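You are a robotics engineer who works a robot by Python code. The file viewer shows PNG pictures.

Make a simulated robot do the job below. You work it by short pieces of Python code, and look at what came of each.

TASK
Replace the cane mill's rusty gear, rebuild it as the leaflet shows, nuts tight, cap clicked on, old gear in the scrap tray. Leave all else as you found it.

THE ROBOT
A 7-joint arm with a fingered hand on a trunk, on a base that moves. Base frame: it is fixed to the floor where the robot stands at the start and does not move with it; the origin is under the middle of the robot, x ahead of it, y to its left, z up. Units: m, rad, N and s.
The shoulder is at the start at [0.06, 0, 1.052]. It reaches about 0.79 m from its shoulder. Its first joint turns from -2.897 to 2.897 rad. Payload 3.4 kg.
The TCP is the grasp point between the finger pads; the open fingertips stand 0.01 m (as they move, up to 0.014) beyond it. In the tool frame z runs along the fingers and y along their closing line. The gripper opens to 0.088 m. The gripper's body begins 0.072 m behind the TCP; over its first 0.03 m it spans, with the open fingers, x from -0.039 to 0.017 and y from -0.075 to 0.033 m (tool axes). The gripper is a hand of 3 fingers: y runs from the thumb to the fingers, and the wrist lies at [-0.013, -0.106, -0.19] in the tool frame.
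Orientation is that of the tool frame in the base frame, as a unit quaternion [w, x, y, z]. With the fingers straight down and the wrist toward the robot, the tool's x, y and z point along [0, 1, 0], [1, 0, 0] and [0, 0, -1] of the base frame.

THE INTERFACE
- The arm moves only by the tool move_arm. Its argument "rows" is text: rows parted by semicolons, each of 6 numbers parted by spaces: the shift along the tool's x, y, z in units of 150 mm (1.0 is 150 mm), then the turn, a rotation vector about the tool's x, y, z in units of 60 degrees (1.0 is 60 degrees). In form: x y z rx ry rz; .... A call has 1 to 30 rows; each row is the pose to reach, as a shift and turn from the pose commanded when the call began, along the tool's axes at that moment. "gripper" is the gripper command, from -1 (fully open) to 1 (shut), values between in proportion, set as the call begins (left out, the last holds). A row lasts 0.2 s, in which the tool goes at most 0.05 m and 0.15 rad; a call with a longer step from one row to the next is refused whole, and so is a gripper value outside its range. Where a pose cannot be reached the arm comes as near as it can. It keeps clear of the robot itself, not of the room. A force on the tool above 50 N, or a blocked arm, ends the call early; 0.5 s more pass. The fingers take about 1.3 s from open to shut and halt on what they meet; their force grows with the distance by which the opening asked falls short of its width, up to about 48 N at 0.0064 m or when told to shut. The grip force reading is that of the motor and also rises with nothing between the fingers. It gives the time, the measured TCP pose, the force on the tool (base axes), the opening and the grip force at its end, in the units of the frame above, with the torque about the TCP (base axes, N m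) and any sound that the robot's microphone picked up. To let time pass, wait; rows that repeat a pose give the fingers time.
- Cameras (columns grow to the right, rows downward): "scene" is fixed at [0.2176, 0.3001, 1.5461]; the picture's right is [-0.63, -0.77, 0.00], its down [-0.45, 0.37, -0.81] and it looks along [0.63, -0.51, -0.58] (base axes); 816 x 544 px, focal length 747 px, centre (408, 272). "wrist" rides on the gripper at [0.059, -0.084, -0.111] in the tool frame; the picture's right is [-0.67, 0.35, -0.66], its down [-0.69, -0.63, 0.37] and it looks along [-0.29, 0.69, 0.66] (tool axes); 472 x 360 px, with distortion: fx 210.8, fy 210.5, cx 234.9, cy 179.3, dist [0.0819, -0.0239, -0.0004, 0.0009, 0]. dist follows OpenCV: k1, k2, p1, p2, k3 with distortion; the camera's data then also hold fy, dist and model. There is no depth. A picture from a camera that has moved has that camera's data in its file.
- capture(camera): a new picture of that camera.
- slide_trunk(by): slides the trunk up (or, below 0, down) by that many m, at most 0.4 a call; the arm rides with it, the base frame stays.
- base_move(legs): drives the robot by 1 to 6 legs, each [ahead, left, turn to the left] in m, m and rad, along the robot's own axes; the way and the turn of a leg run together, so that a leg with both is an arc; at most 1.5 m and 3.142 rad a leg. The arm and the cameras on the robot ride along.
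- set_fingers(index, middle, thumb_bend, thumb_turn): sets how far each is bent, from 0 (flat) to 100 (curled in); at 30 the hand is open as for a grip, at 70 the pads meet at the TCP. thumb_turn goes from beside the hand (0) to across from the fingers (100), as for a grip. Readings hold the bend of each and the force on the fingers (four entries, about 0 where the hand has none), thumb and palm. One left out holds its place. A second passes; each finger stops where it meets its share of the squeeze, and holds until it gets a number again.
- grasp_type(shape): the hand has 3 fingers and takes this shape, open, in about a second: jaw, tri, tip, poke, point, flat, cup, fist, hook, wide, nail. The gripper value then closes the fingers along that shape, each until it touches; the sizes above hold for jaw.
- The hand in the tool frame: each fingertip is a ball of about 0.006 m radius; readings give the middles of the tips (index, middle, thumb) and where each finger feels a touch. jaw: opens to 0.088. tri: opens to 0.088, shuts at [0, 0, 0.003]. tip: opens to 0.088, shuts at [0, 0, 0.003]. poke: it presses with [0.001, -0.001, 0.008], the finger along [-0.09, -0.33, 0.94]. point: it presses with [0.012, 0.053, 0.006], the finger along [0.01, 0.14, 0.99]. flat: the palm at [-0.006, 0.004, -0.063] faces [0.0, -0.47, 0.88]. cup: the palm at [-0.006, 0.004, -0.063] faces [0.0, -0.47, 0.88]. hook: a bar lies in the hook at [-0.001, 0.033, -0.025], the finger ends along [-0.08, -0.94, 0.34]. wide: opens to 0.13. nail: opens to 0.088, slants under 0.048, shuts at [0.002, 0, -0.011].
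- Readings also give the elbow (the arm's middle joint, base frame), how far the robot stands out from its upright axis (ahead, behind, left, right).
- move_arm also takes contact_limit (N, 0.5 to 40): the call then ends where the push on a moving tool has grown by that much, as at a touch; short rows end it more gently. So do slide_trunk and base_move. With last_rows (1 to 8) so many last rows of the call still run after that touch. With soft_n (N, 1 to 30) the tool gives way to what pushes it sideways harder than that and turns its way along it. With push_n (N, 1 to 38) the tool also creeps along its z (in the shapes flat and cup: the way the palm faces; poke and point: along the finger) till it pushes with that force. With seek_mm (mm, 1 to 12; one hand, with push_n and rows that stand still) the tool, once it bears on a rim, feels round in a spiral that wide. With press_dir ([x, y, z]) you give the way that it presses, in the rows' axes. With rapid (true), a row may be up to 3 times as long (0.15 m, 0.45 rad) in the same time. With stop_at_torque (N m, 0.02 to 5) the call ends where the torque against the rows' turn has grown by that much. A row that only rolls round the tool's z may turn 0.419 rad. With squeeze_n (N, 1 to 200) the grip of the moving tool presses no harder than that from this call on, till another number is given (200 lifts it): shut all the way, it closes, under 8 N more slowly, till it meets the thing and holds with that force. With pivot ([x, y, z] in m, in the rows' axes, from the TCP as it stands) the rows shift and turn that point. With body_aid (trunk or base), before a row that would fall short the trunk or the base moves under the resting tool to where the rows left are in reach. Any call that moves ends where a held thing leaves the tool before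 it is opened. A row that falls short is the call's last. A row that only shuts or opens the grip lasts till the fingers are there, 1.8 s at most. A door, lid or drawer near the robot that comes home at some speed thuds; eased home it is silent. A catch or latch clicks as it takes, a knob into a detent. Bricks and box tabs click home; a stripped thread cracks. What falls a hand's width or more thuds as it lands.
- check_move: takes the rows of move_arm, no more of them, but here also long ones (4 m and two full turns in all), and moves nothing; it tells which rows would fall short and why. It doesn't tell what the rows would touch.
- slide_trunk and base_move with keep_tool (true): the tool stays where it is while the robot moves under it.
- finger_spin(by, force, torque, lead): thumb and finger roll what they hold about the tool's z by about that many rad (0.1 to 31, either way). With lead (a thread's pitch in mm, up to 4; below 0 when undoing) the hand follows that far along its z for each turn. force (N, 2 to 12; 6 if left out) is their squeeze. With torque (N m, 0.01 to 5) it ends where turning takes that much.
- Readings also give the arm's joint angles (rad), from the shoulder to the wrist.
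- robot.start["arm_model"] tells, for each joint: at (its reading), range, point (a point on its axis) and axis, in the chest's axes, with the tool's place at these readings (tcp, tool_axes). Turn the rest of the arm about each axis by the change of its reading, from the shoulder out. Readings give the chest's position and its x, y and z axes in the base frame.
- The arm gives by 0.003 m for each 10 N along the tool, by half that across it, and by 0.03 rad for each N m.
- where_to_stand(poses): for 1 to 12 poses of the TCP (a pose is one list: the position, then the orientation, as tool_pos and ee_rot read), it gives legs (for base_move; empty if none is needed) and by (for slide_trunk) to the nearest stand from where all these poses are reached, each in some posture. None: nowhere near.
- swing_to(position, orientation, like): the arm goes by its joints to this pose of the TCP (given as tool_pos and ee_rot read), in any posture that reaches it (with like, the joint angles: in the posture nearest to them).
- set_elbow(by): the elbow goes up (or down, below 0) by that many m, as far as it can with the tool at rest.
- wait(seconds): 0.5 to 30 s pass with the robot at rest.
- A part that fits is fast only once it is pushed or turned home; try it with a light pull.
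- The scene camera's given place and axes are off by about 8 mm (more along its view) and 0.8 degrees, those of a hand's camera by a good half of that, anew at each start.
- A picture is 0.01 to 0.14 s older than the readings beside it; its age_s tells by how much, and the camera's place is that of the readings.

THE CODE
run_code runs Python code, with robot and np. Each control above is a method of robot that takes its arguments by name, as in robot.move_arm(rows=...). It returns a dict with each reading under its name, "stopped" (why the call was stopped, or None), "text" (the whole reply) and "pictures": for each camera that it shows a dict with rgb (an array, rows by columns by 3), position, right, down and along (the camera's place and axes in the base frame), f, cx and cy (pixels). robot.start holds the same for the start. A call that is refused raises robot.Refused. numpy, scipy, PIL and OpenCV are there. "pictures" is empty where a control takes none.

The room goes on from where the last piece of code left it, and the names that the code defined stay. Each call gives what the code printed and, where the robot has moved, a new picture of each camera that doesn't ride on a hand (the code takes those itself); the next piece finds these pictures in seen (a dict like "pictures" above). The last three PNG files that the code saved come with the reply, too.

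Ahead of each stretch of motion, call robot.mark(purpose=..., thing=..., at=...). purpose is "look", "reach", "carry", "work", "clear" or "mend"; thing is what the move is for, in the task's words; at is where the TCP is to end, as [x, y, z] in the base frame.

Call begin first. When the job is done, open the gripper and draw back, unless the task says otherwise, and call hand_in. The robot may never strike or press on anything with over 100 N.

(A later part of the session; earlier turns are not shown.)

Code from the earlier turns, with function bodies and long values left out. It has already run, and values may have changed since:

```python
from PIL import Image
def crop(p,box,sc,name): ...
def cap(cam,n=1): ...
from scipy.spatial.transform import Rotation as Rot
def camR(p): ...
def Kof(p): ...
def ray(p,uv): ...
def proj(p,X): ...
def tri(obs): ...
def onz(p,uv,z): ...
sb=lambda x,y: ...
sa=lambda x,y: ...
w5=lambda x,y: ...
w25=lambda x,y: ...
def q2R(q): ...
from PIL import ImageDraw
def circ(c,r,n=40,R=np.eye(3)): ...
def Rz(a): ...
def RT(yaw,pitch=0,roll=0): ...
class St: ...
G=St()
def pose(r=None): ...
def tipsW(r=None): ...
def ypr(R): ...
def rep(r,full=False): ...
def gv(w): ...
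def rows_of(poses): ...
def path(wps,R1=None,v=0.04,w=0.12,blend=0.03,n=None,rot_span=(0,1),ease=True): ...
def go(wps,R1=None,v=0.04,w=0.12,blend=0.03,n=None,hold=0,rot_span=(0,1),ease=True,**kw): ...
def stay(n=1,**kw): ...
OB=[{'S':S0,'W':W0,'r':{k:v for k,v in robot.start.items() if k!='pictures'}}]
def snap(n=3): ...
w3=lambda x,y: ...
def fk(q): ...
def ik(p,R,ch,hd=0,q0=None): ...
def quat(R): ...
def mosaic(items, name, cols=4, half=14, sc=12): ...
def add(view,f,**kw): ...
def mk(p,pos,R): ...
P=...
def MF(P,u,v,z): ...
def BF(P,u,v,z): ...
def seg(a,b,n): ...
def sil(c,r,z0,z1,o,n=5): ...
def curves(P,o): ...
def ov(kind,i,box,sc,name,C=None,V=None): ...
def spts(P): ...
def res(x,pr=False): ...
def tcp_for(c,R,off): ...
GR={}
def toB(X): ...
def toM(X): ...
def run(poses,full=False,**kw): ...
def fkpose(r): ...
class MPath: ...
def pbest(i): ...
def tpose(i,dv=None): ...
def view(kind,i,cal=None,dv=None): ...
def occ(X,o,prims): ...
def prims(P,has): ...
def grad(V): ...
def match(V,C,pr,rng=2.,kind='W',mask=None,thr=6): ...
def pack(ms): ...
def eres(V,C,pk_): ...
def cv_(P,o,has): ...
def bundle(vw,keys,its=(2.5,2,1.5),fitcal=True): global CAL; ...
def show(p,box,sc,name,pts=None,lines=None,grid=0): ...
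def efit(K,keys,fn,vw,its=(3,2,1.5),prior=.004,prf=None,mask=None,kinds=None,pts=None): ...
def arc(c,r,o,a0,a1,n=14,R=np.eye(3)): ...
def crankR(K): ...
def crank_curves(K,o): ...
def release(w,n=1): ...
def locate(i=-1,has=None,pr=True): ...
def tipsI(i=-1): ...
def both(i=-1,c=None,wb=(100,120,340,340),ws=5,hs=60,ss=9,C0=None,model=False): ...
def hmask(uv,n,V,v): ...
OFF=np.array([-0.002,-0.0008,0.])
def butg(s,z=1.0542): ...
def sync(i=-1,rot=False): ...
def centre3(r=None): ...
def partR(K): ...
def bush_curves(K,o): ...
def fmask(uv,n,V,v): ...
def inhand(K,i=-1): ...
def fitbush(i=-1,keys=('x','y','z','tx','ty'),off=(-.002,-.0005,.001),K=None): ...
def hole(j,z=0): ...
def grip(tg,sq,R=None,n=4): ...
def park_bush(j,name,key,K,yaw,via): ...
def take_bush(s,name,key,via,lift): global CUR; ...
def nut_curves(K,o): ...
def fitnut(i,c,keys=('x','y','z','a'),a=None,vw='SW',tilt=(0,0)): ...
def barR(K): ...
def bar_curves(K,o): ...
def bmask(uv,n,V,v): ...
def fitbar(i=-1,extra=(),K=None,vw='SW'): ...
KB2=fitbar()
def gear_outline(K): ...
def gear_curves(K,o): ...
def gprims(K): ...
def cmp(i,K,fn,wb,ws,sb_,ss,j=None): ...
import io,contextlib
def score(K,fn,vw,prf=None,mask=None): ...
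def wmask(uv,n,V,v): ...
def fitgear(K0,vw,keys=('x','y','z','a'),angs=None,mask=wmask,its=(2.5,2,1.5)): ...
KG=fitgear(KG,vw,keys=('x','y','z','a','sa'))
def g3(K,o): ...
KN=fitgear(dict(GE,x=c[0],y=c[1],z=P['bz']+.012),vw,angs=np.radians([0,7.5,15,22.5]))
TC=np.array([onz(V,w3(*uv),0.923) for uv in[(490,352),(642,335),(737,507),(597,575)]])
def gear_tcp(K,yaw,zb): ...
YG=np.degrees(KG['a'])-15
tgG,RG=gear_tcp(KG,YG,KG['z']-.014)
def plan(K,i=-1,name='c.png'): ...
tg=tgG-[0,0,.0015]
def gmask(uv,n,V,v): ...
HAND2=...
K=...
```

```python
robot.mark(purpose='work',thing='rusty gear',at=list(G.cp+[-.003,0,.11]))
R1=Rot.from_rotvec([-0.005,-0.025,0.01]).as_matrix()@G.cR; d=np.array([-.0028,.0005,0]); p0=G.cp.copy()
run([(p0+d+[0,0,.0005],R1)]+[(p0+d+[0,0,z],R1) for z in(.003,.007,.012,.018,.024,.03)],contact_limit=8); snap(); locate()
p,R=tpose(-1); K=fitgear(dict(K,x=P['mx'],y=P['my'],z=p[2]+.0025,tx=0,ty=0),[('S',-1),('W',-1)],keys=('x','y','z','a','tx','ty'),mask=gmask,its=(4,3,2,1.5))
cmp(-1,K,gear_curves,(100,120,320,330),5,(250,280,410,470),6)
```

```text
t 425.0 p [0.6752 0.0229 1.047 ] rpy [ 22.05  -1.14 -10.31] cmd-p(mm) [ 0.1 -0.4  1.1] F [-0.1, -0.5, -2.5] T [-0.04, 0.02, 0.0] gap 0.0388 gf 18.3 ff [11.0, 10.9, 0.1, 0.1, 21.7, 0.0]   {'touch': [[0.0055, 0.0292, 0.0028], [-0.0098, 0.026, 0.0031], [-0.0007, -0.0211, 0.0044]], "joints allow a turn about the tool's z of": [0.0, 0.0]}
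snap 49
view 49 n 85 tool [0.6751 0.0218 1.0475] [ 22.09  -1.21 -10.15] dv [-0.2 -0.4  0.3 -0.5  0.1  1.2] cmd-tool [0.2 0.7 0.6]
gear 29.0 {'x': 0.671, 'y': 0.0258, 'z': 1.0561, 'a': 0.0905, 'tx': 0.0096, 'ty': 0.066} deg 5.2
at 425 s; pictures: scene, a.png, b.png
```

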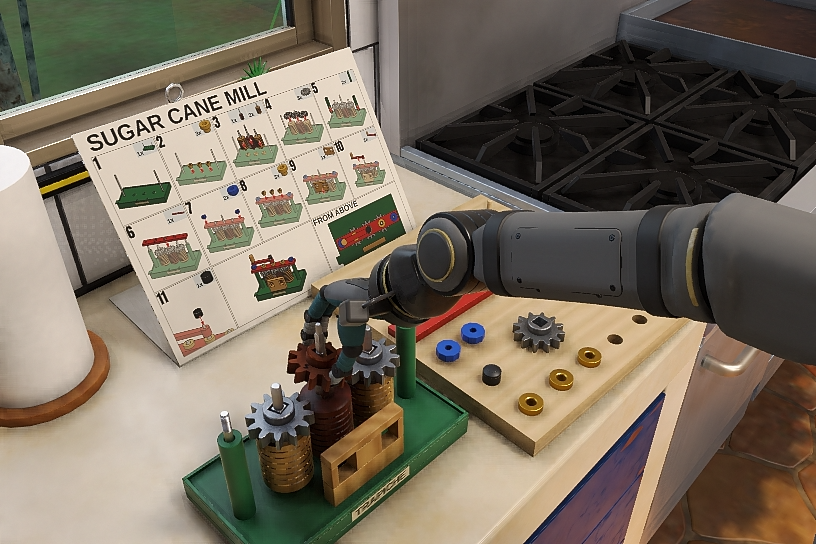

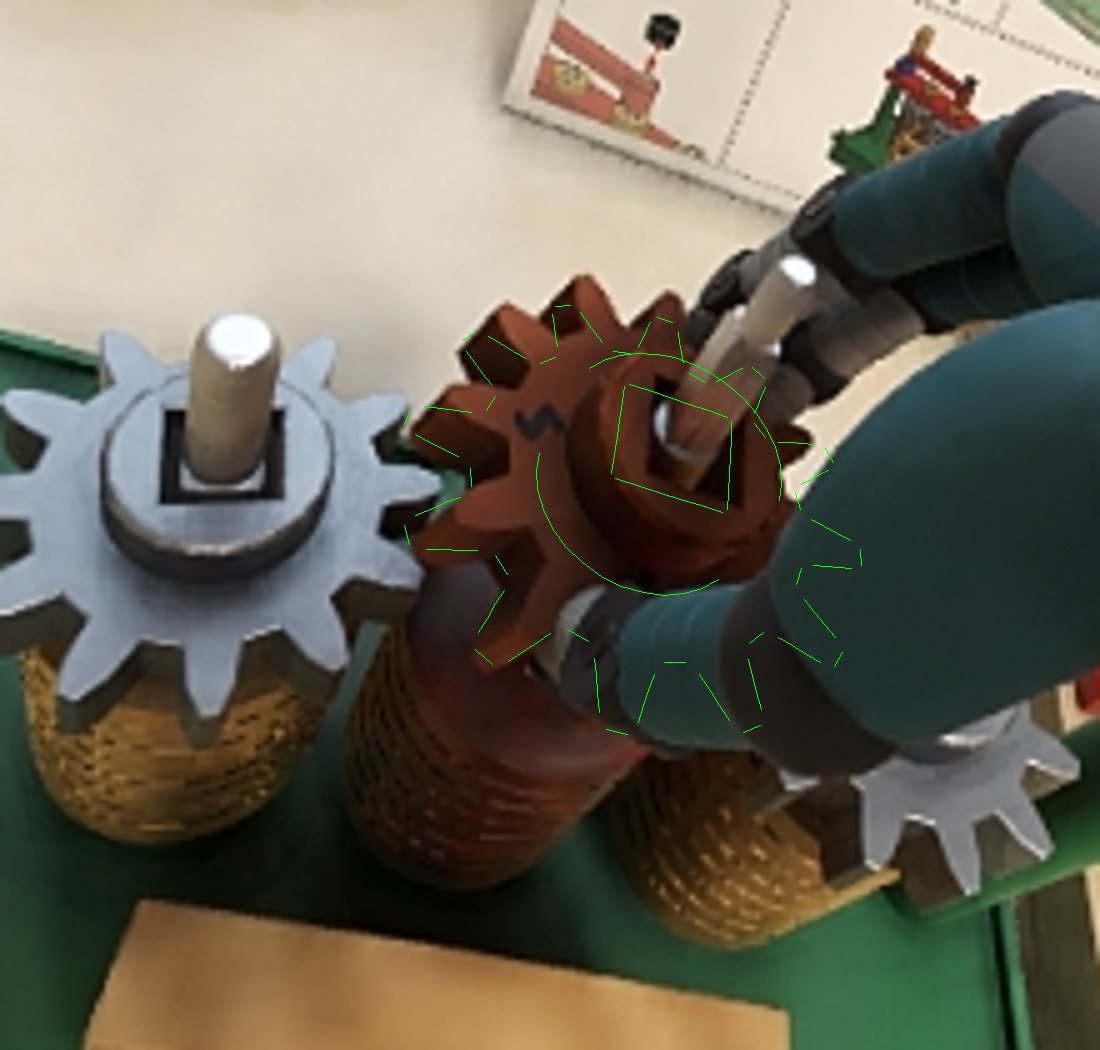

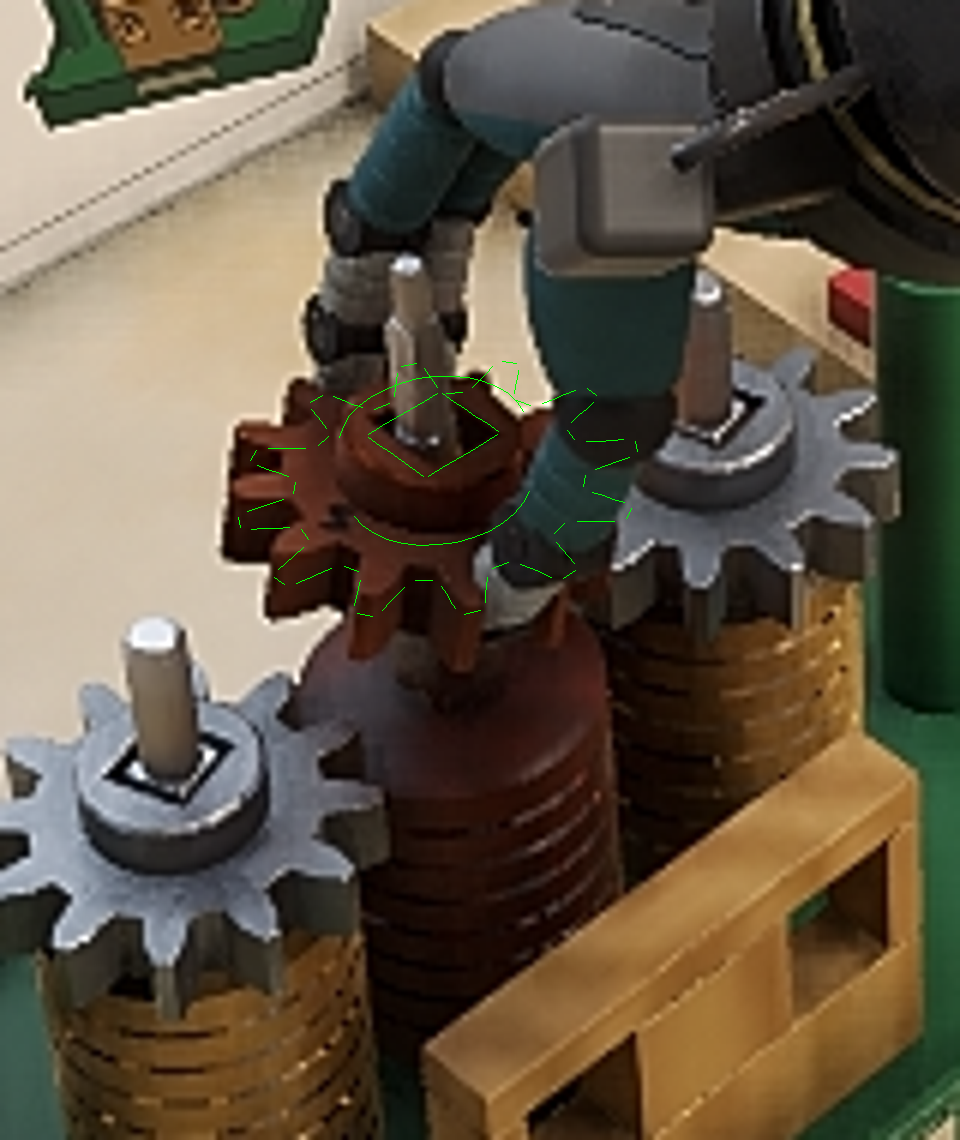

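```python
def multigear(K0,vw,mask,n=24,sd=(.002,.002,.002,.12,.1,.1),seed=0):
    rs=np.random.RandomState(seed); out=[]
    for j in range(n):
        Q=dict(K0)
        for k,s in zip(('x','y','z','a','tx','ty'),sd): Q[k]+=rs.randn()*s*(j>0)
        with contextlib.redirect_stdout(io.StringIO()): Q=efit(Q,['x','y','z','a','tx','ty'],gear_curves,vw,its=(4,3,2,1.5),prior=dict(a=.2,tx=.15,ty=.15),kinds='S',prf=gprims,mask=mask)
        out.append((score(Q,gear_curves,vw,gprims,mask),Q))
    out.sort(key=lambda t:-t[0])
    for s,Q in out[:3]: print(round(s,1),np.array([Q[k] for k in'xyz']),np.degrees([Q['a'],Q['tx'],Q['ty']]).round(1))
    return out[0][1]
K=multigear(dict(KG,x=.676,y=.024,z=1.051,a=0.05,tx=.2,ty=0.03),[('S',49),('W',49)],gmask,n=14)
print(G.r['fingertips']); cmp(-1,K,gear_curves,(150,140,300,290),7,(270,310,370,410),10)
```

```text
143.0 [0.6792 0.0234 1.05  ] [ 9.3 13.1 -1.6]
142.9 [0.6792 0.0234 1.05  ] [ 9.3 13.1 -1.6]
142.9 [0.6792 0.0234 1.05  ] [ 9.3 13.1 -1.6]
[[0.0043, 0.0302, 0.0039], [-0.0099, 0.0278, 0.0039], [0.0015, -0.0209, 0.0023]]
at 425 s; pictures: a.png, b.png
```

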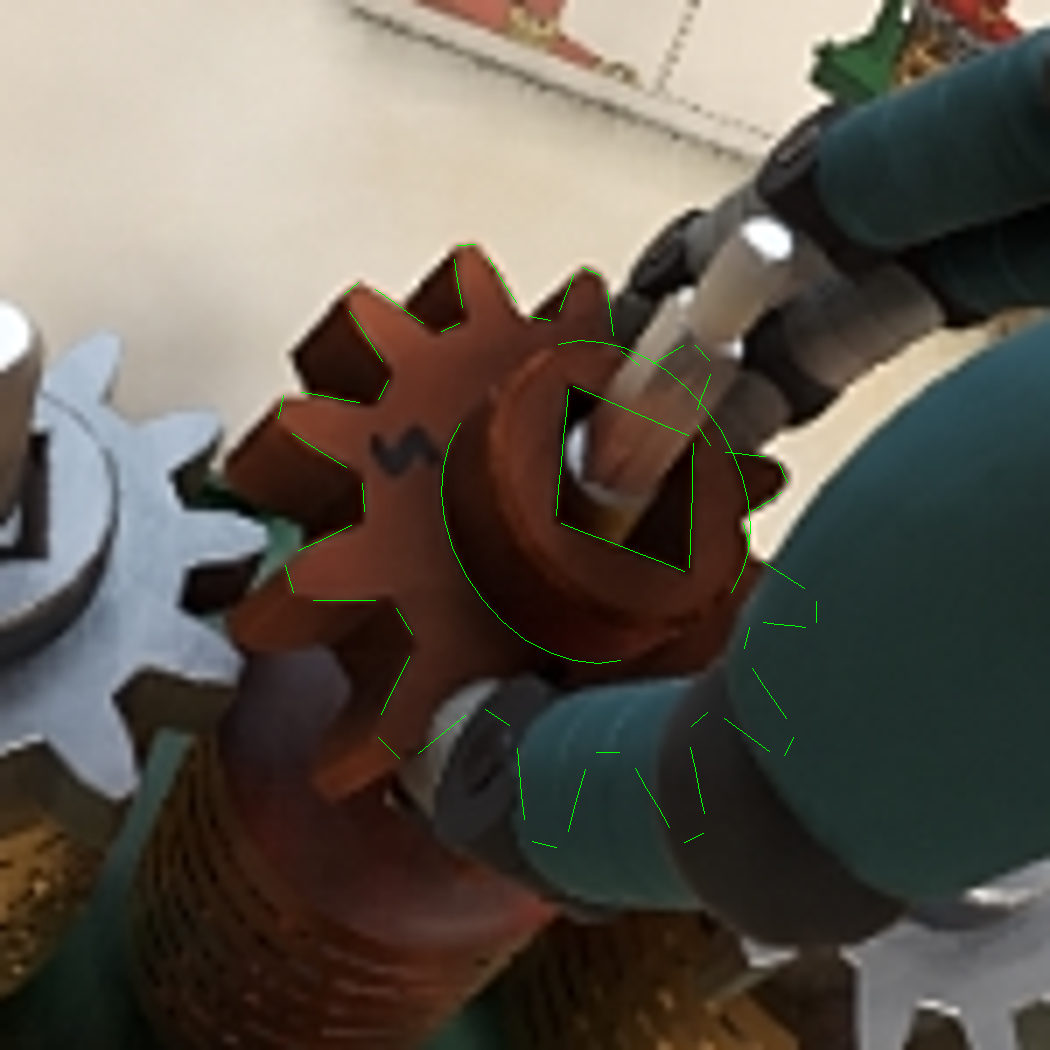

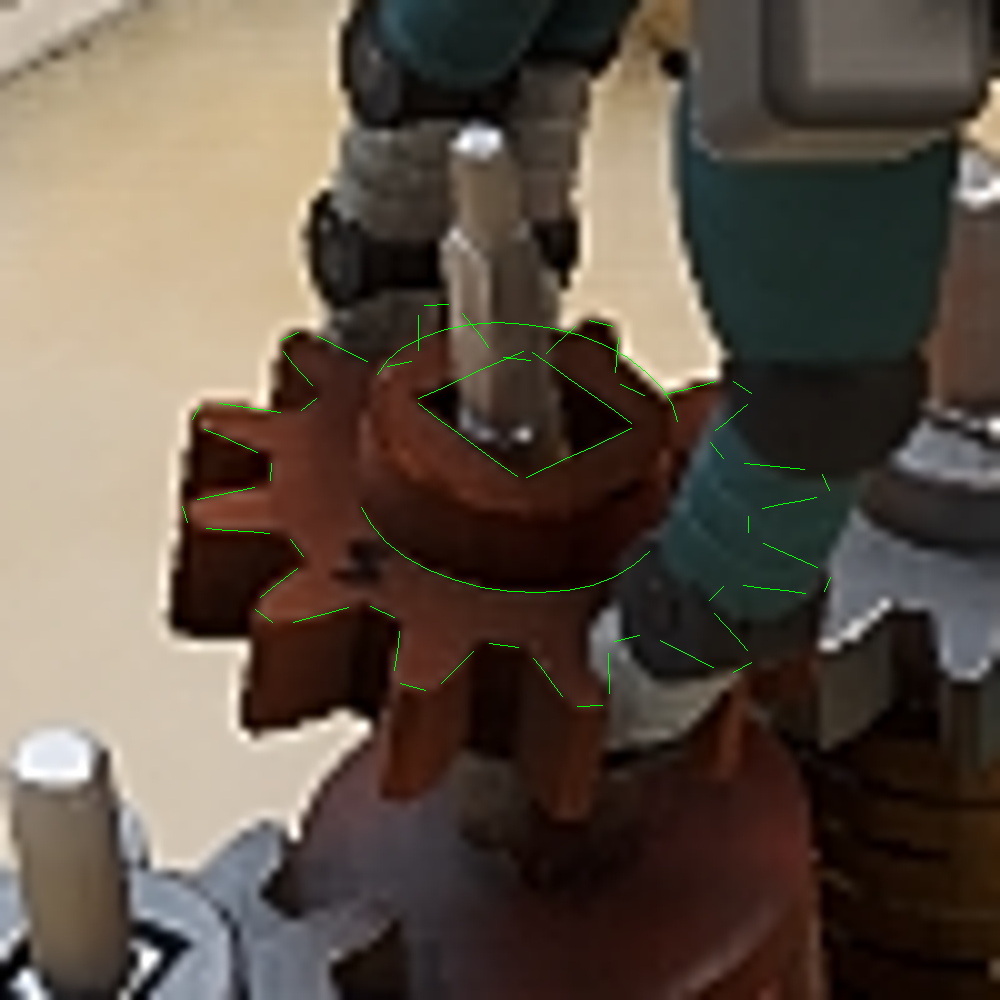

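```python
p,R=tpose(49); G.cp=p.copy(); G.cR=R.copy()
gc=np.array([K['x'],K['y'],K['z']-.002]); rv=-np.array([K['tx'],K['ty'],0]); goal=np.array([P['mx']+.0003,P['my'],gc[2]])
ps=[]
for f,z in [(.3,.001),(.65,.003),(1,.007),(1,.014),(1,.024),(1,.036),(1,.048),(1,.06),(1,.068),(1,.072)]:
    Q=Rot.from_rotvec(rv*f).as_matrix(); ps.append((gc+(goal-gc)*f+[0,0,z]+Q@(p-gc),Q@R))
run(ps,contact_limit=6); snap(); locate()
p,R=tpose(-1); K=multigear(dict(K,x=P['mx'],y=P['my'],z=p[2]+.0025,tx=0.03,ty=0,on=0),[('S',-1),('W',-1)],gmask,n=6,sd=(.001,.001,.001,.05,.06,.05))
cmp(-1,K,gear_curves,(60,120,320,350),4.5,(250,250,410,470),5)
```

```text
t 428.6 p [0.6712 0.0211 1.1195] rpy [ 8.71 -1.98 -9.35] cmd-p(mm) [-0.2  0.1  0.5] F [-0.8, -0.7, -1.7] T [0.0, -0.03, -0.02] gap 0.0355 gf 18.1 ff [12.8, 12.3, 0.1, 0.1, 24.0, 0.0]   {'touch': [[0.0062, 0.0284, 0.0033], [-0.0093, 0.0251, 0.0033], [-0.0004, -0.0213, 0.004]], "joints allow a turn about the tool's z of": [1.571, -2.269]}
snap 50
view 50 n 136 tool [0.6712 0.0212 1.1203] [ 8.78 -2.02 -9.44] dv [-0.4  0.1 -0.2  0.7 -0.1  0.2] cmd-tool [-0.2  0.1 -0.3]
146.1 [0.6745 0.0232 1.1224] [10.   1.4 -0.6]
146.1 [0.6745 0.0232 1.1224] [10.   1.4 -0.6]
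146.1 [0.6745 0.0232 1.1224] [10.   1.4 -0.6]
at 429 s; pictures: scene, a.png, b.png
```

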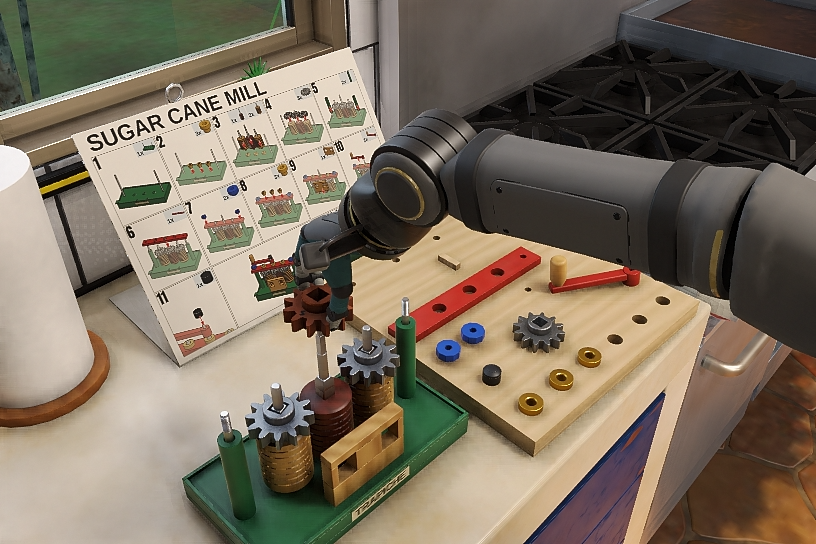

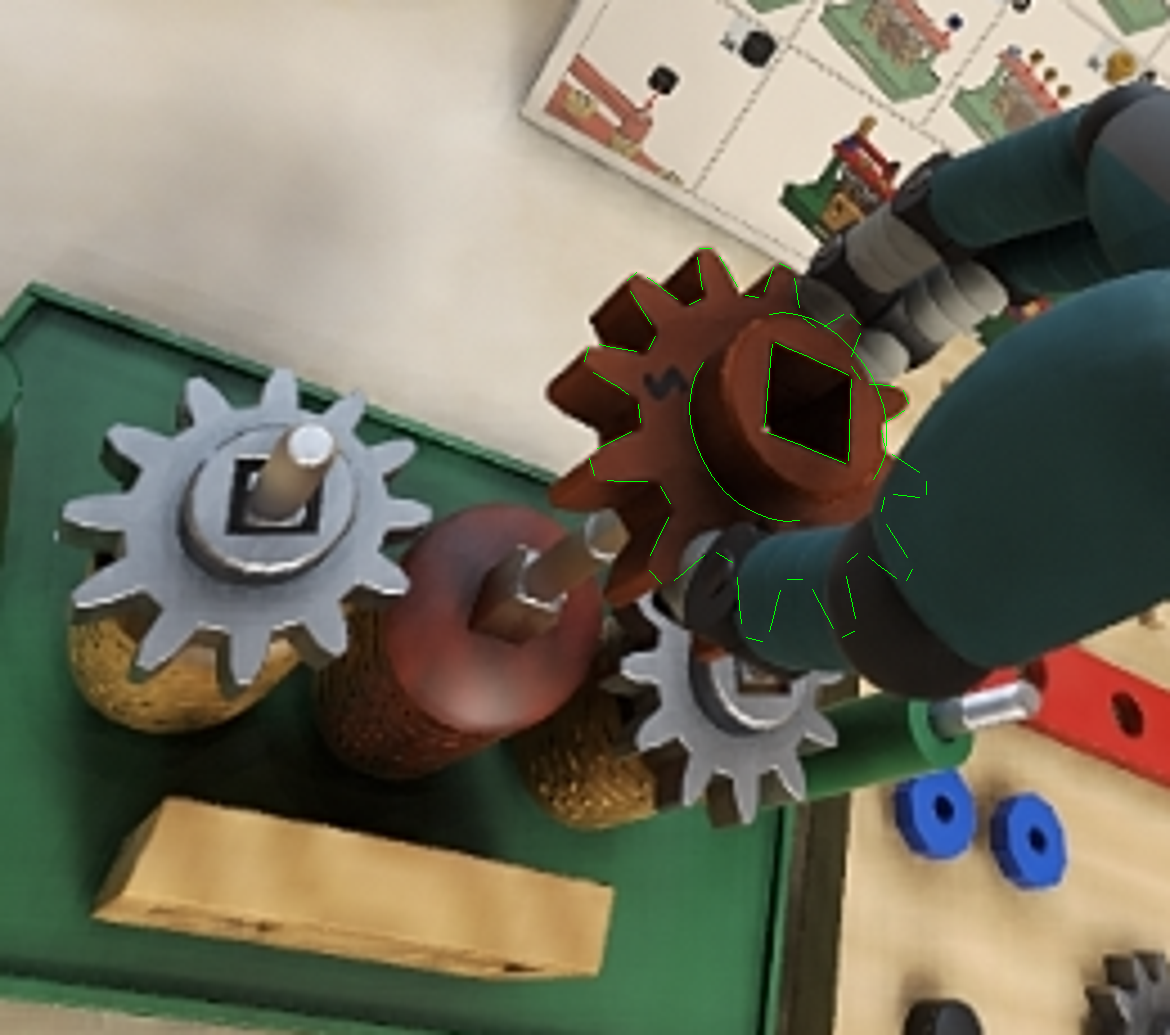

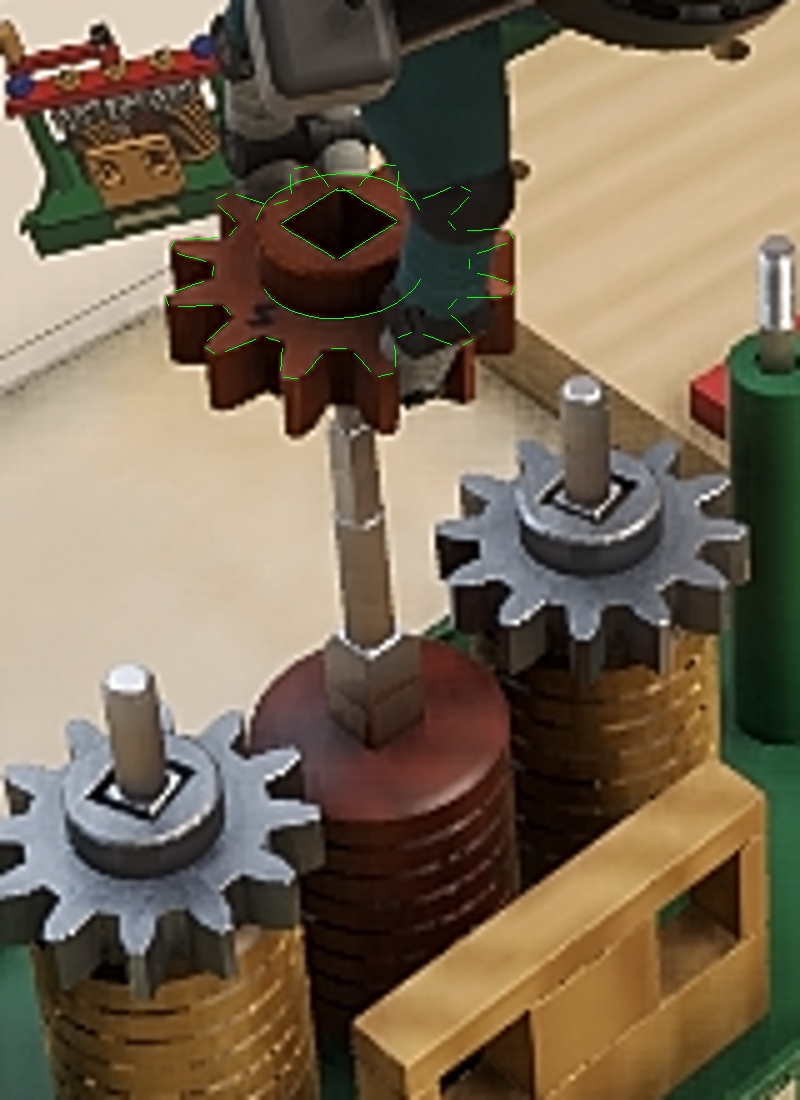

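```python
off=np.array([K['x'],K['y'],K['z']])-tpose(50)[0]; Q=Rz(46); Rp=Q@G.cR
tg=np.r_[TC.mean(0)[:2],0.9045+.014]-Q@off; print(tg)
robot.mark(purpose='carry',thing='rusty gear',at=list(tg))
ps=path([G.cp+[-0.015,0.03,0.012],tg+[0,0,.19],tg+[0,0,.018]],Rp,v=0.038,blend=[0.02,0.1],rot_span=(.03,.65)); print(robot.check_move(rows=rows_of(ps))['text'])
run(ps); snap()
crop(OB[-1]['W'],(0,0,472,360),2.5,'c.png')
go(tg+[0,0,-.006],v=0.004,ease=False,contact_limit=3); snap()
crop(OB[-1]['W'],(0,0,472,360),2.5,'a.png')
```

```text
[0.574  0.3016 0.9165]
every row is in reach
fingertips at the last pose, as now bent (base frame): [[0.594, 0.323, 0.932], [0.601, 0.31, 0.929], [0.556, 0.29, 0.93]]
t 432.3 p [0.5753 0.3023 0.9335] rpy [ 8.78 -2.13 36.55] cmd-p(mm) [-1.3 -0.7  1. ] F [0.5, 0.2, -2.7] T [0.01, 0.01, 0.02] gap 0.0352 gf 18.0 ff [12.6, 16.2, 0.0, 0.0, 24.3, 0.0]   {'touch': [[0.0051, 0.028, 0.0029], [-0.0095, 0.0257, 0.0033], [0.0004, -0.021, 0.0039]], "joints allow a turn about the tool's z of": [2.094, -2.094]}
snap 51
t 434.3 p [0.5744 0.3012 0.9156] rpy [ 8.62 -2.08 36.46] cmd-p(mm) [-0.4  0.4  0. ] F [0.4, 0.5, -0.9] T [-0.02, -0.04, 0.02] gap 0.0358 gf 17.9 ff [12.9, 17.1, 0.1, 0.0, 25.1, 0.0] STOP stopped in row 7: the force on the tool changed by as much as was asked; the commanded pose now lies on the row's line, as far along as the tool got {'touch': [[0.0057, 0.0282, 0.0028], [-0.0097, 0.0258, 0.0041], [0.0, -0.021, 0.003]], "joints allow a turn about the tool's z of": [2.094, -2.094], 'stopped in row 7': "the force on the tool changed by as much as was asked; the commanded pose now lies on the row's line, as far along as the tool got"}
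snap 52
at 434 s; pictures: scene, c.png, a.png
```

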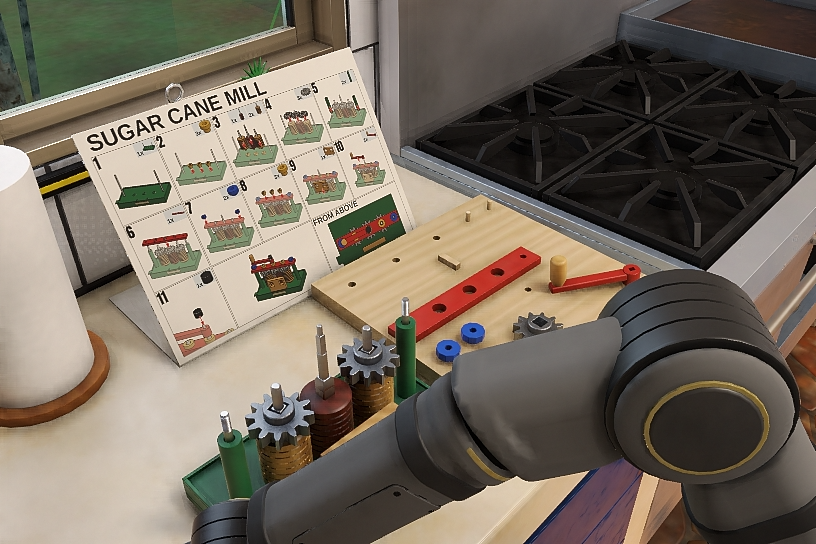

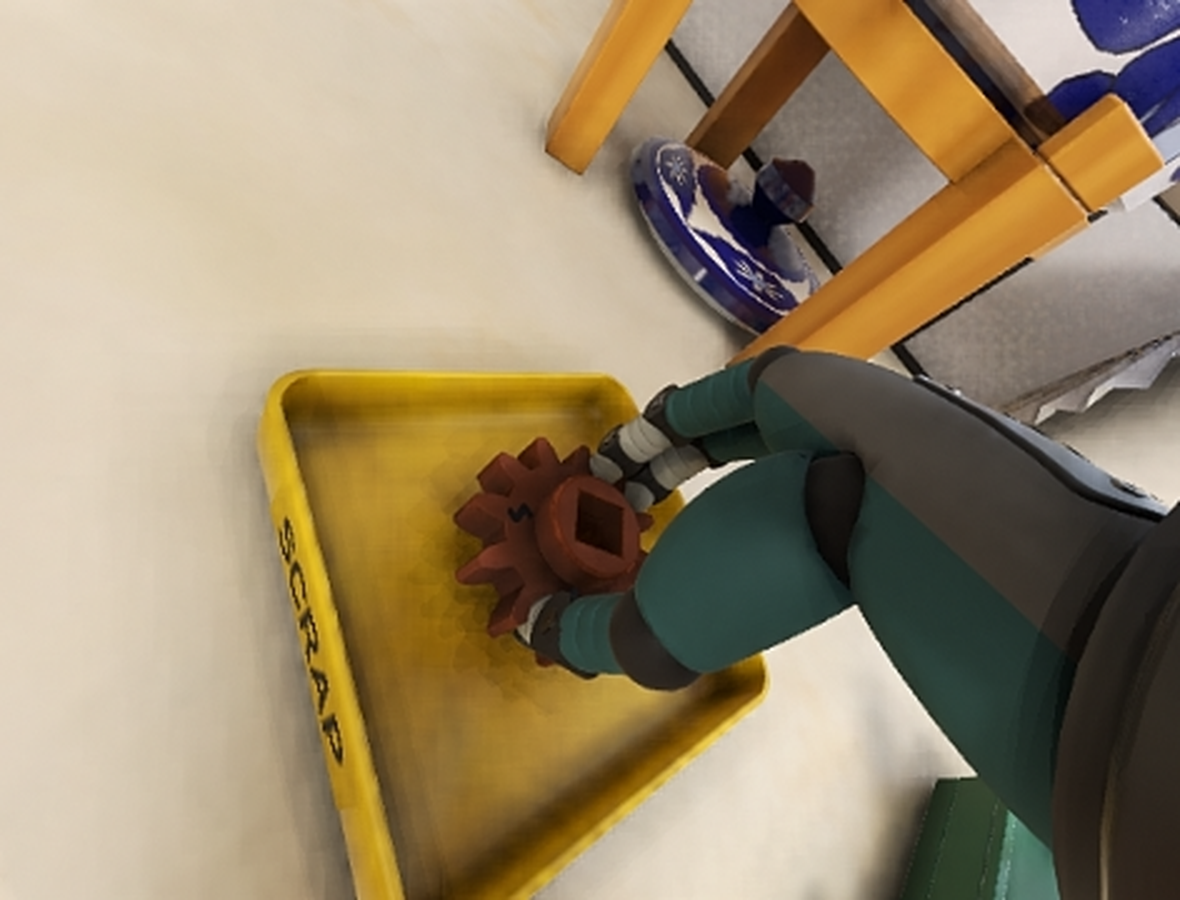

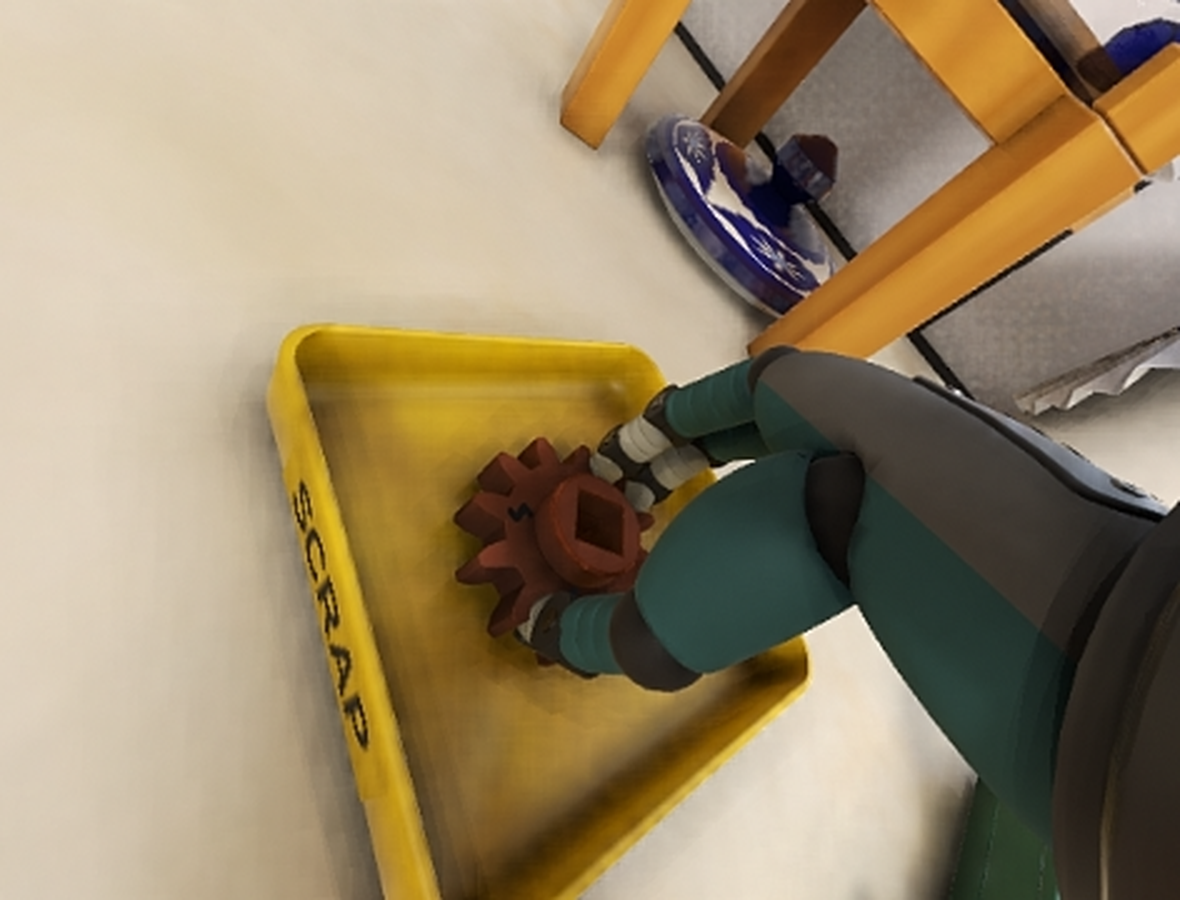

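```python
robot.mark(purpose='clear',thing='rusty gear',at=list(G.cp+[0,0,.07])); release(0.078)
go(G.cp+[0,0,.07],v=0.03); snap(); crop(OB[-1]['W'],(0,0,472,360),2,'c.png')
Rn=RT(-3); tg=tcp_for([KN['x'],KN['y'],KN['z']+0.0108],Rn,OFF); print(tg)
robot.mark(purpose='reach',thing='new gear',at=list(tg))
ps=path([G.cp+[0,0,.15],[0.60,0.0,1.135],tg+[0,0,.15],tg+[0,0,.012]],Rn,v=0.047,blend=[0.08,0.1,0.08],rot_span=(.1,.8)); print(len(ps),robot.check_move(rows=rows_of(ps))['text'])
run(ps,gripper=gv(0.046)); snap(); p,R=sync()
KN1=fitgear(KN,[('W',-1),('S',-1)],keys=('x','y','z','a'),mask=gmask)
both(C0=lambda o:gear_curves(KN1,o),wb=(130,150,310,310),ws=6,hs=50,ss=9)
```

```text
t 436.1 p [0.5741 0.3017 0.9157] rpy [ 8.68 -2.18 36.45] cmd-p(mm) [-0.1 -0.1 -0.1] F [0.4, 0.0, 0.7] T [0.0, 0.01, 0.03] gap 0.0782 gf 0.1 ff [0.0, 0.1, 0.0, 0.1, 0.1, 0.1]   {'mean force': [0.23, 0.0, -0.45], "joints allow a turn about the tool's z of": [2.094, -2.094]}
t 437.5 p [0.5738 0.302  0.9844] rpy [ 8.68 -2.18 36.45] cmd-p(mm) [ 0.2 -0.4  1.2] F [-0.7, 0.1, -0.6] T [0.01, 0.0, 0.02] gap 0.078 gf 0.0 ff [0.0, 0.1, 0.0, 0.1, 0.1, 0.0]   {"joints allow a turn about the tool's z of": [1.92, -2.094]}
snap 53
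[ 0.6599 -0.2769  0.9494]
24 every row is in reach
fingertips at the last pose, as now bent (base frame): [[0.707, -0.274, 0.959], [0.706, -0.288, 0.958], [0.616, -0.275, 0.96]]
t 442.7 p [ 0.6617 -0.2775  0.9615] rpy [ 0.17 -0.16 -2.59] cmd-p(mm) [-1.8  0.6 -0.1] F [0.3, 0.6, 0.4] T [0.01, 0.02, -0.02] gap 0.0458 gf 0.0 ff [0.0, 0.0, 0.1, 0.1, 0.0, 0.1]   {"joints allow a turn about the tool's z of": [2.618, -1.745]}
snap 54
view 54 n 99 tool [ 0.6615 -0.2767  0.9621] [ 0.12 -0.09 -2.57] dv [-0.3  0.5  0.  -0.   0.5  0.7] cmd-tool [-1.6 -0.2 -0.7]
gear 178.5 {'x': 0.6594, 'y': -0.28, 'z': 0.9377, 'a': 0.076} deg 4.4
at 443 s; pictures: scene, c.png, a.png, b.png
```

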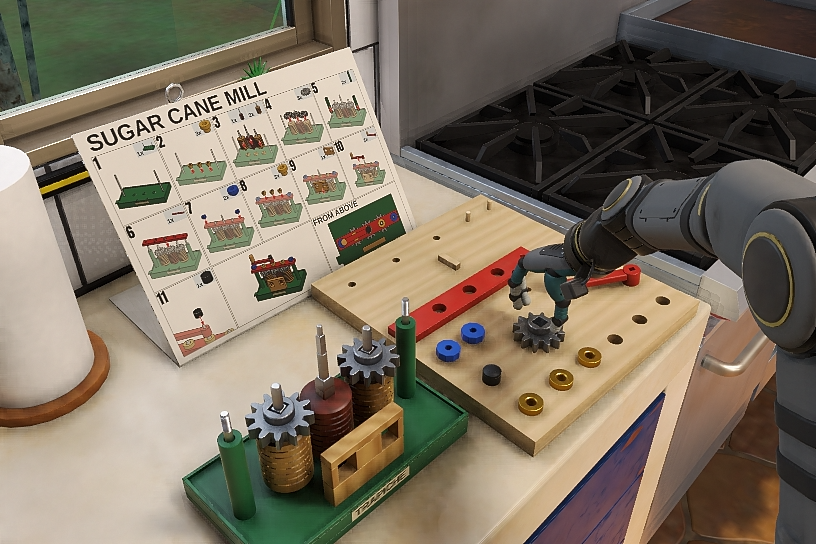

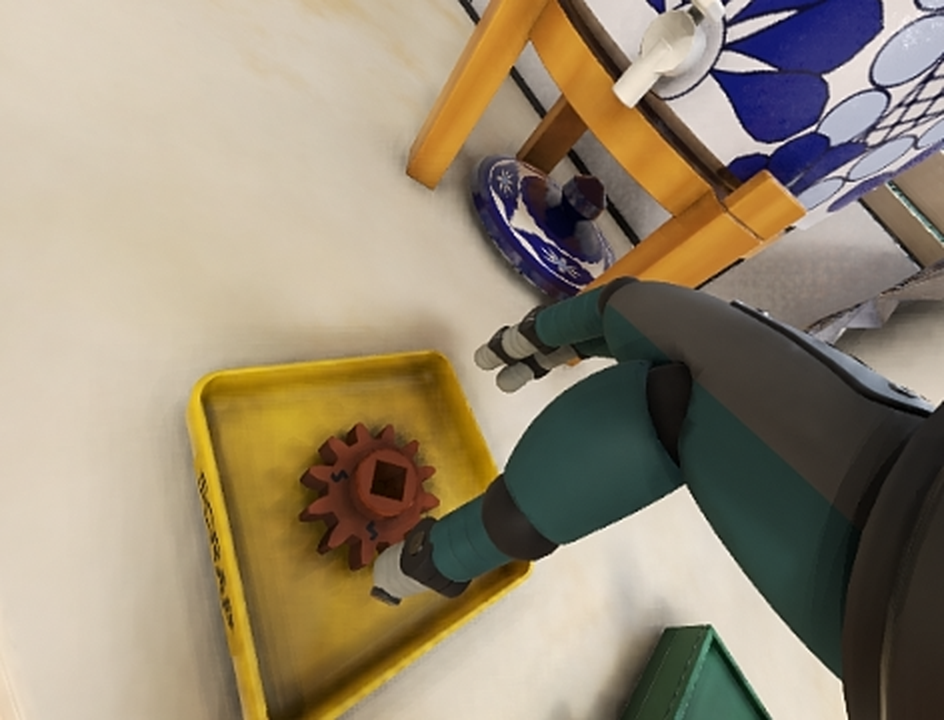

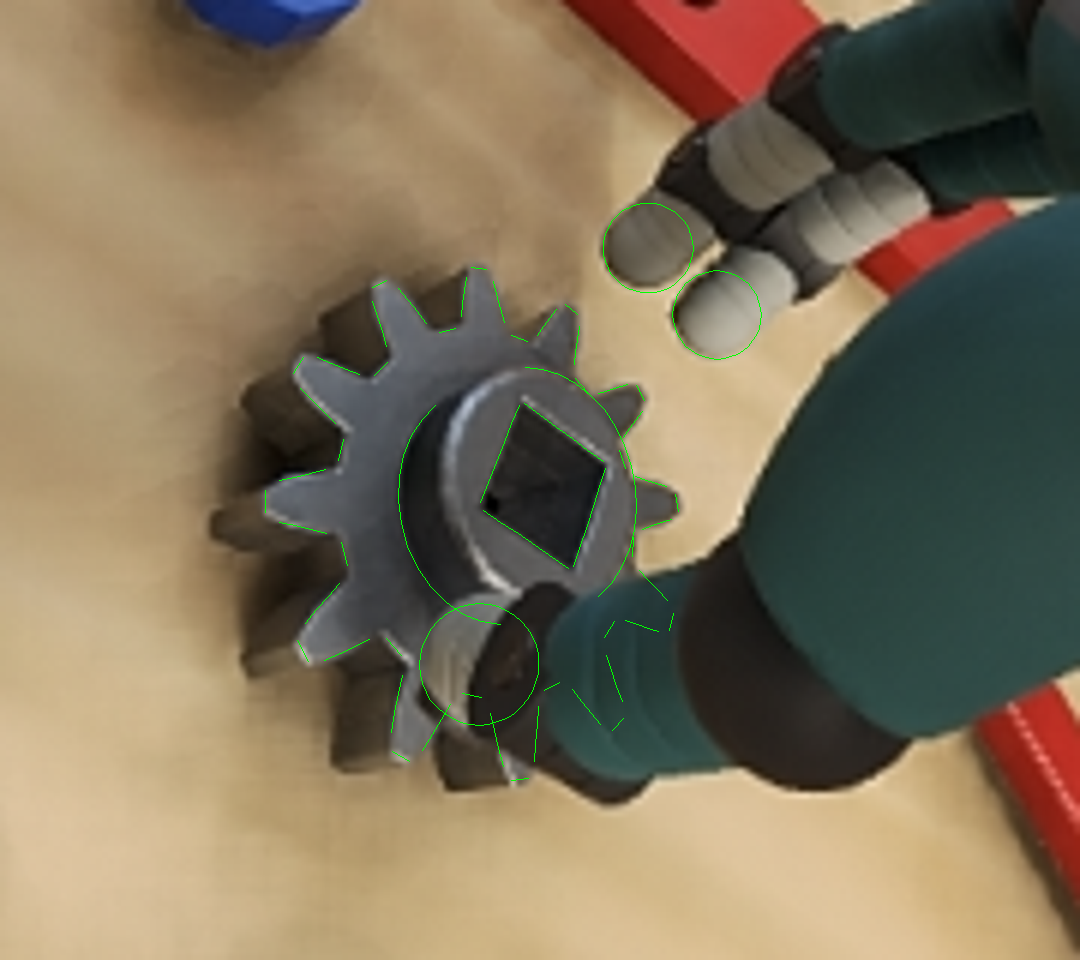

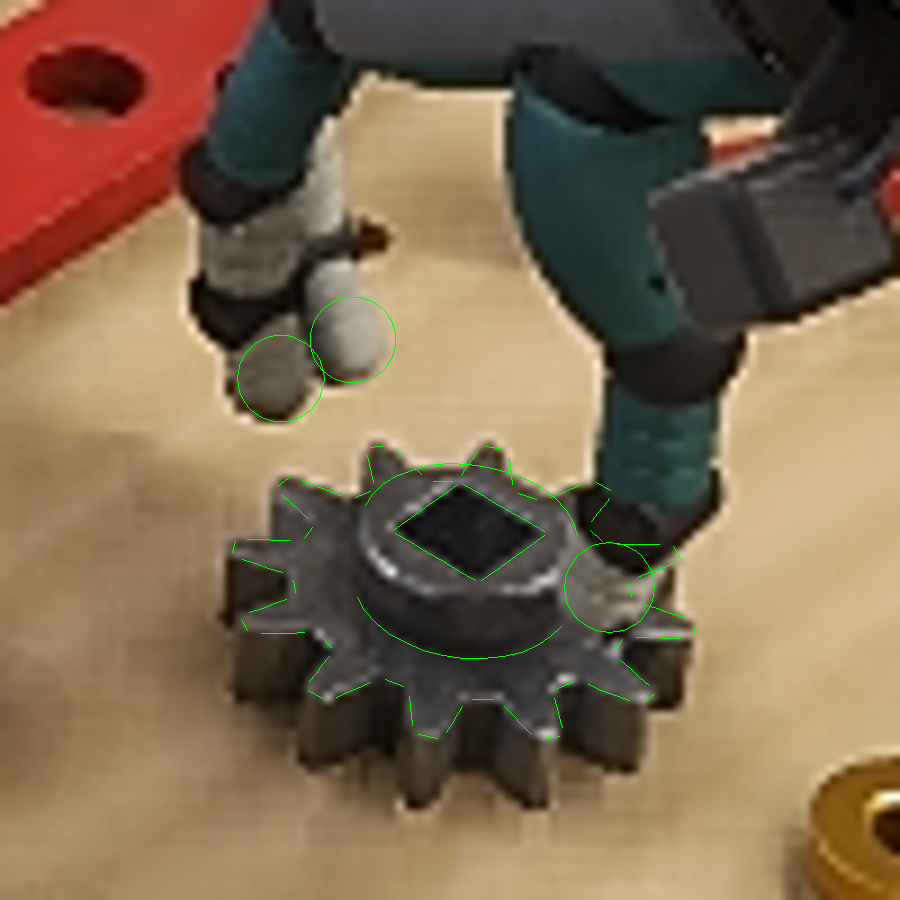

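```python
tg=tcp_for([KN1['x'],KN1['y']+.0004,0.9382+0.0103],Rn,OFF)
go([tg+[0,0,.007],tg],v=0.004,blend=.002,ease=False,contact_limit=2,gripper=gv(0.038))
stay(1,gripper=1,squeeze_n=13); snap(); locate()
ff=G.r['finger forces']
if min(ff[0],ff[1],ff[4])>2:
    robot.mark(purpose='carry',thing='new gear',at=[P['mx'],P['my'],1.032])
    go(G.cp+[0,0,.03],v=0.012)
snap(); p,R=locate()
KN2=multigear(dict(KN1,x=p[0]-.001,y=p[1]-.002,z=p[2]-.0103),[('S',-1),('W',-1)],gmask,n=4,sd=(.001,.001,.001,.04,.03,.03)); print(inhand(KN2))
both(C0=lambda o:gear_curves(KN2,o),wb=(130,150,310,310),ws=6,hs=50,ss=9)
```

```text
t 444.4 p [ 0.66   -0.2783  0.9488] rpy [ 0.   -0.16 -2.59] cmd-p(mm) [0.3 0.7 0. ] F [0.2, 0.7, 1.3] T [-0.02, 0.0, -0.02] gap 0.0372 gf 0.0 ff [0.1, 0.0, 0.0, 0.1, 0.8, 0.0] STOP stopped in row 4: the force on the tool changed by as much as was asked; the commanded pose now lies on the row's line, as far along as the tool got {'touch': [None, None, [-0.0023, -0.0284, 0.01]], "joints allow a turn about the tool's z of": [2.793, -1.745], 'stopped in row 4': "the force on the tool changed by as much as was asked; the commanded pose now lies on the row's line, as far along as the tool got"}
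t 445.8 p [ 0.6604 -0.2779  0.9493] rpy [ 0.17 -0.32 -2.59] cmd-p(mm) [-0.1  0.3 -0.5] F [-0.9, -0.3, 0.7] T [0.05, -0.03, -0.01] gap 0.0208 gf 13.0 ff [7.5, 2.4, 0.1, 0.1, 10.0, 0.0]   {'mean force': [-0.18, -0.32, 1.41], 'touch': [[0.0046, 0.0116, 0.0048], [-0.0076, 0.0105, 0.0026], [0.0006, -0.019, 0.0031]], "joints allow a turn about the tool's z of": [2.793, -1.745]}
snap 55
view 55 n 96 tool [ 0.6601 -0.2779  0.9498] [ 0.1  -0.26 -2.54] dv [-0.2  0.6  0.   0.1  1.1  0.1] cmd-tool [ 0.2  0.3 -1. ]
t 447.1 p [ 0.6611 -0.2787  0.9799] rpy [ 0.   -0.16 -2.59] cmd-p(mm) [-0.8  1.1 -1.1] F [-0.1, 0.6, -2.3] T [-0.01, -0.03, -0.02] gap 0.0185 gf 12.6 ff [8.3, 4.4, 0.0, 0.1, 12.9, 0.0]   {'touch': [[0.0043, 0.0111, 0.0044], [-0.0078, 0.0097, 0.0037], [-0.002, -0.0178, 0.0025]], "joints allow a turn about the tool's z of": [2.618, -1.745]}
snap 56
view 56 n 103 tool [ 0.6614 -0.2781  0.9797] [ 0.06 -0.11 -2.55] dv [-0.2  0.5 -0.6  0.2  0.6  0.4] cmd-tool [-1.1  0.5 -0.9]
130.5 [ 0.6595 -0.2804  0.9673] [4.4 0.8 1.1]
130.4 [ 0.6595 -0.2804  0.9673] [4.4 0.8 1.1]
130.4 [ 0.6595 -0.2804  0.9673] [4.4 0.8 1.1]
(array([-0.0024, -0.0018,  0.0124]), array([-0.0125,  0.0219, -0.9997]))
at 447 s; pictures: scene, a.png, b.png
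```

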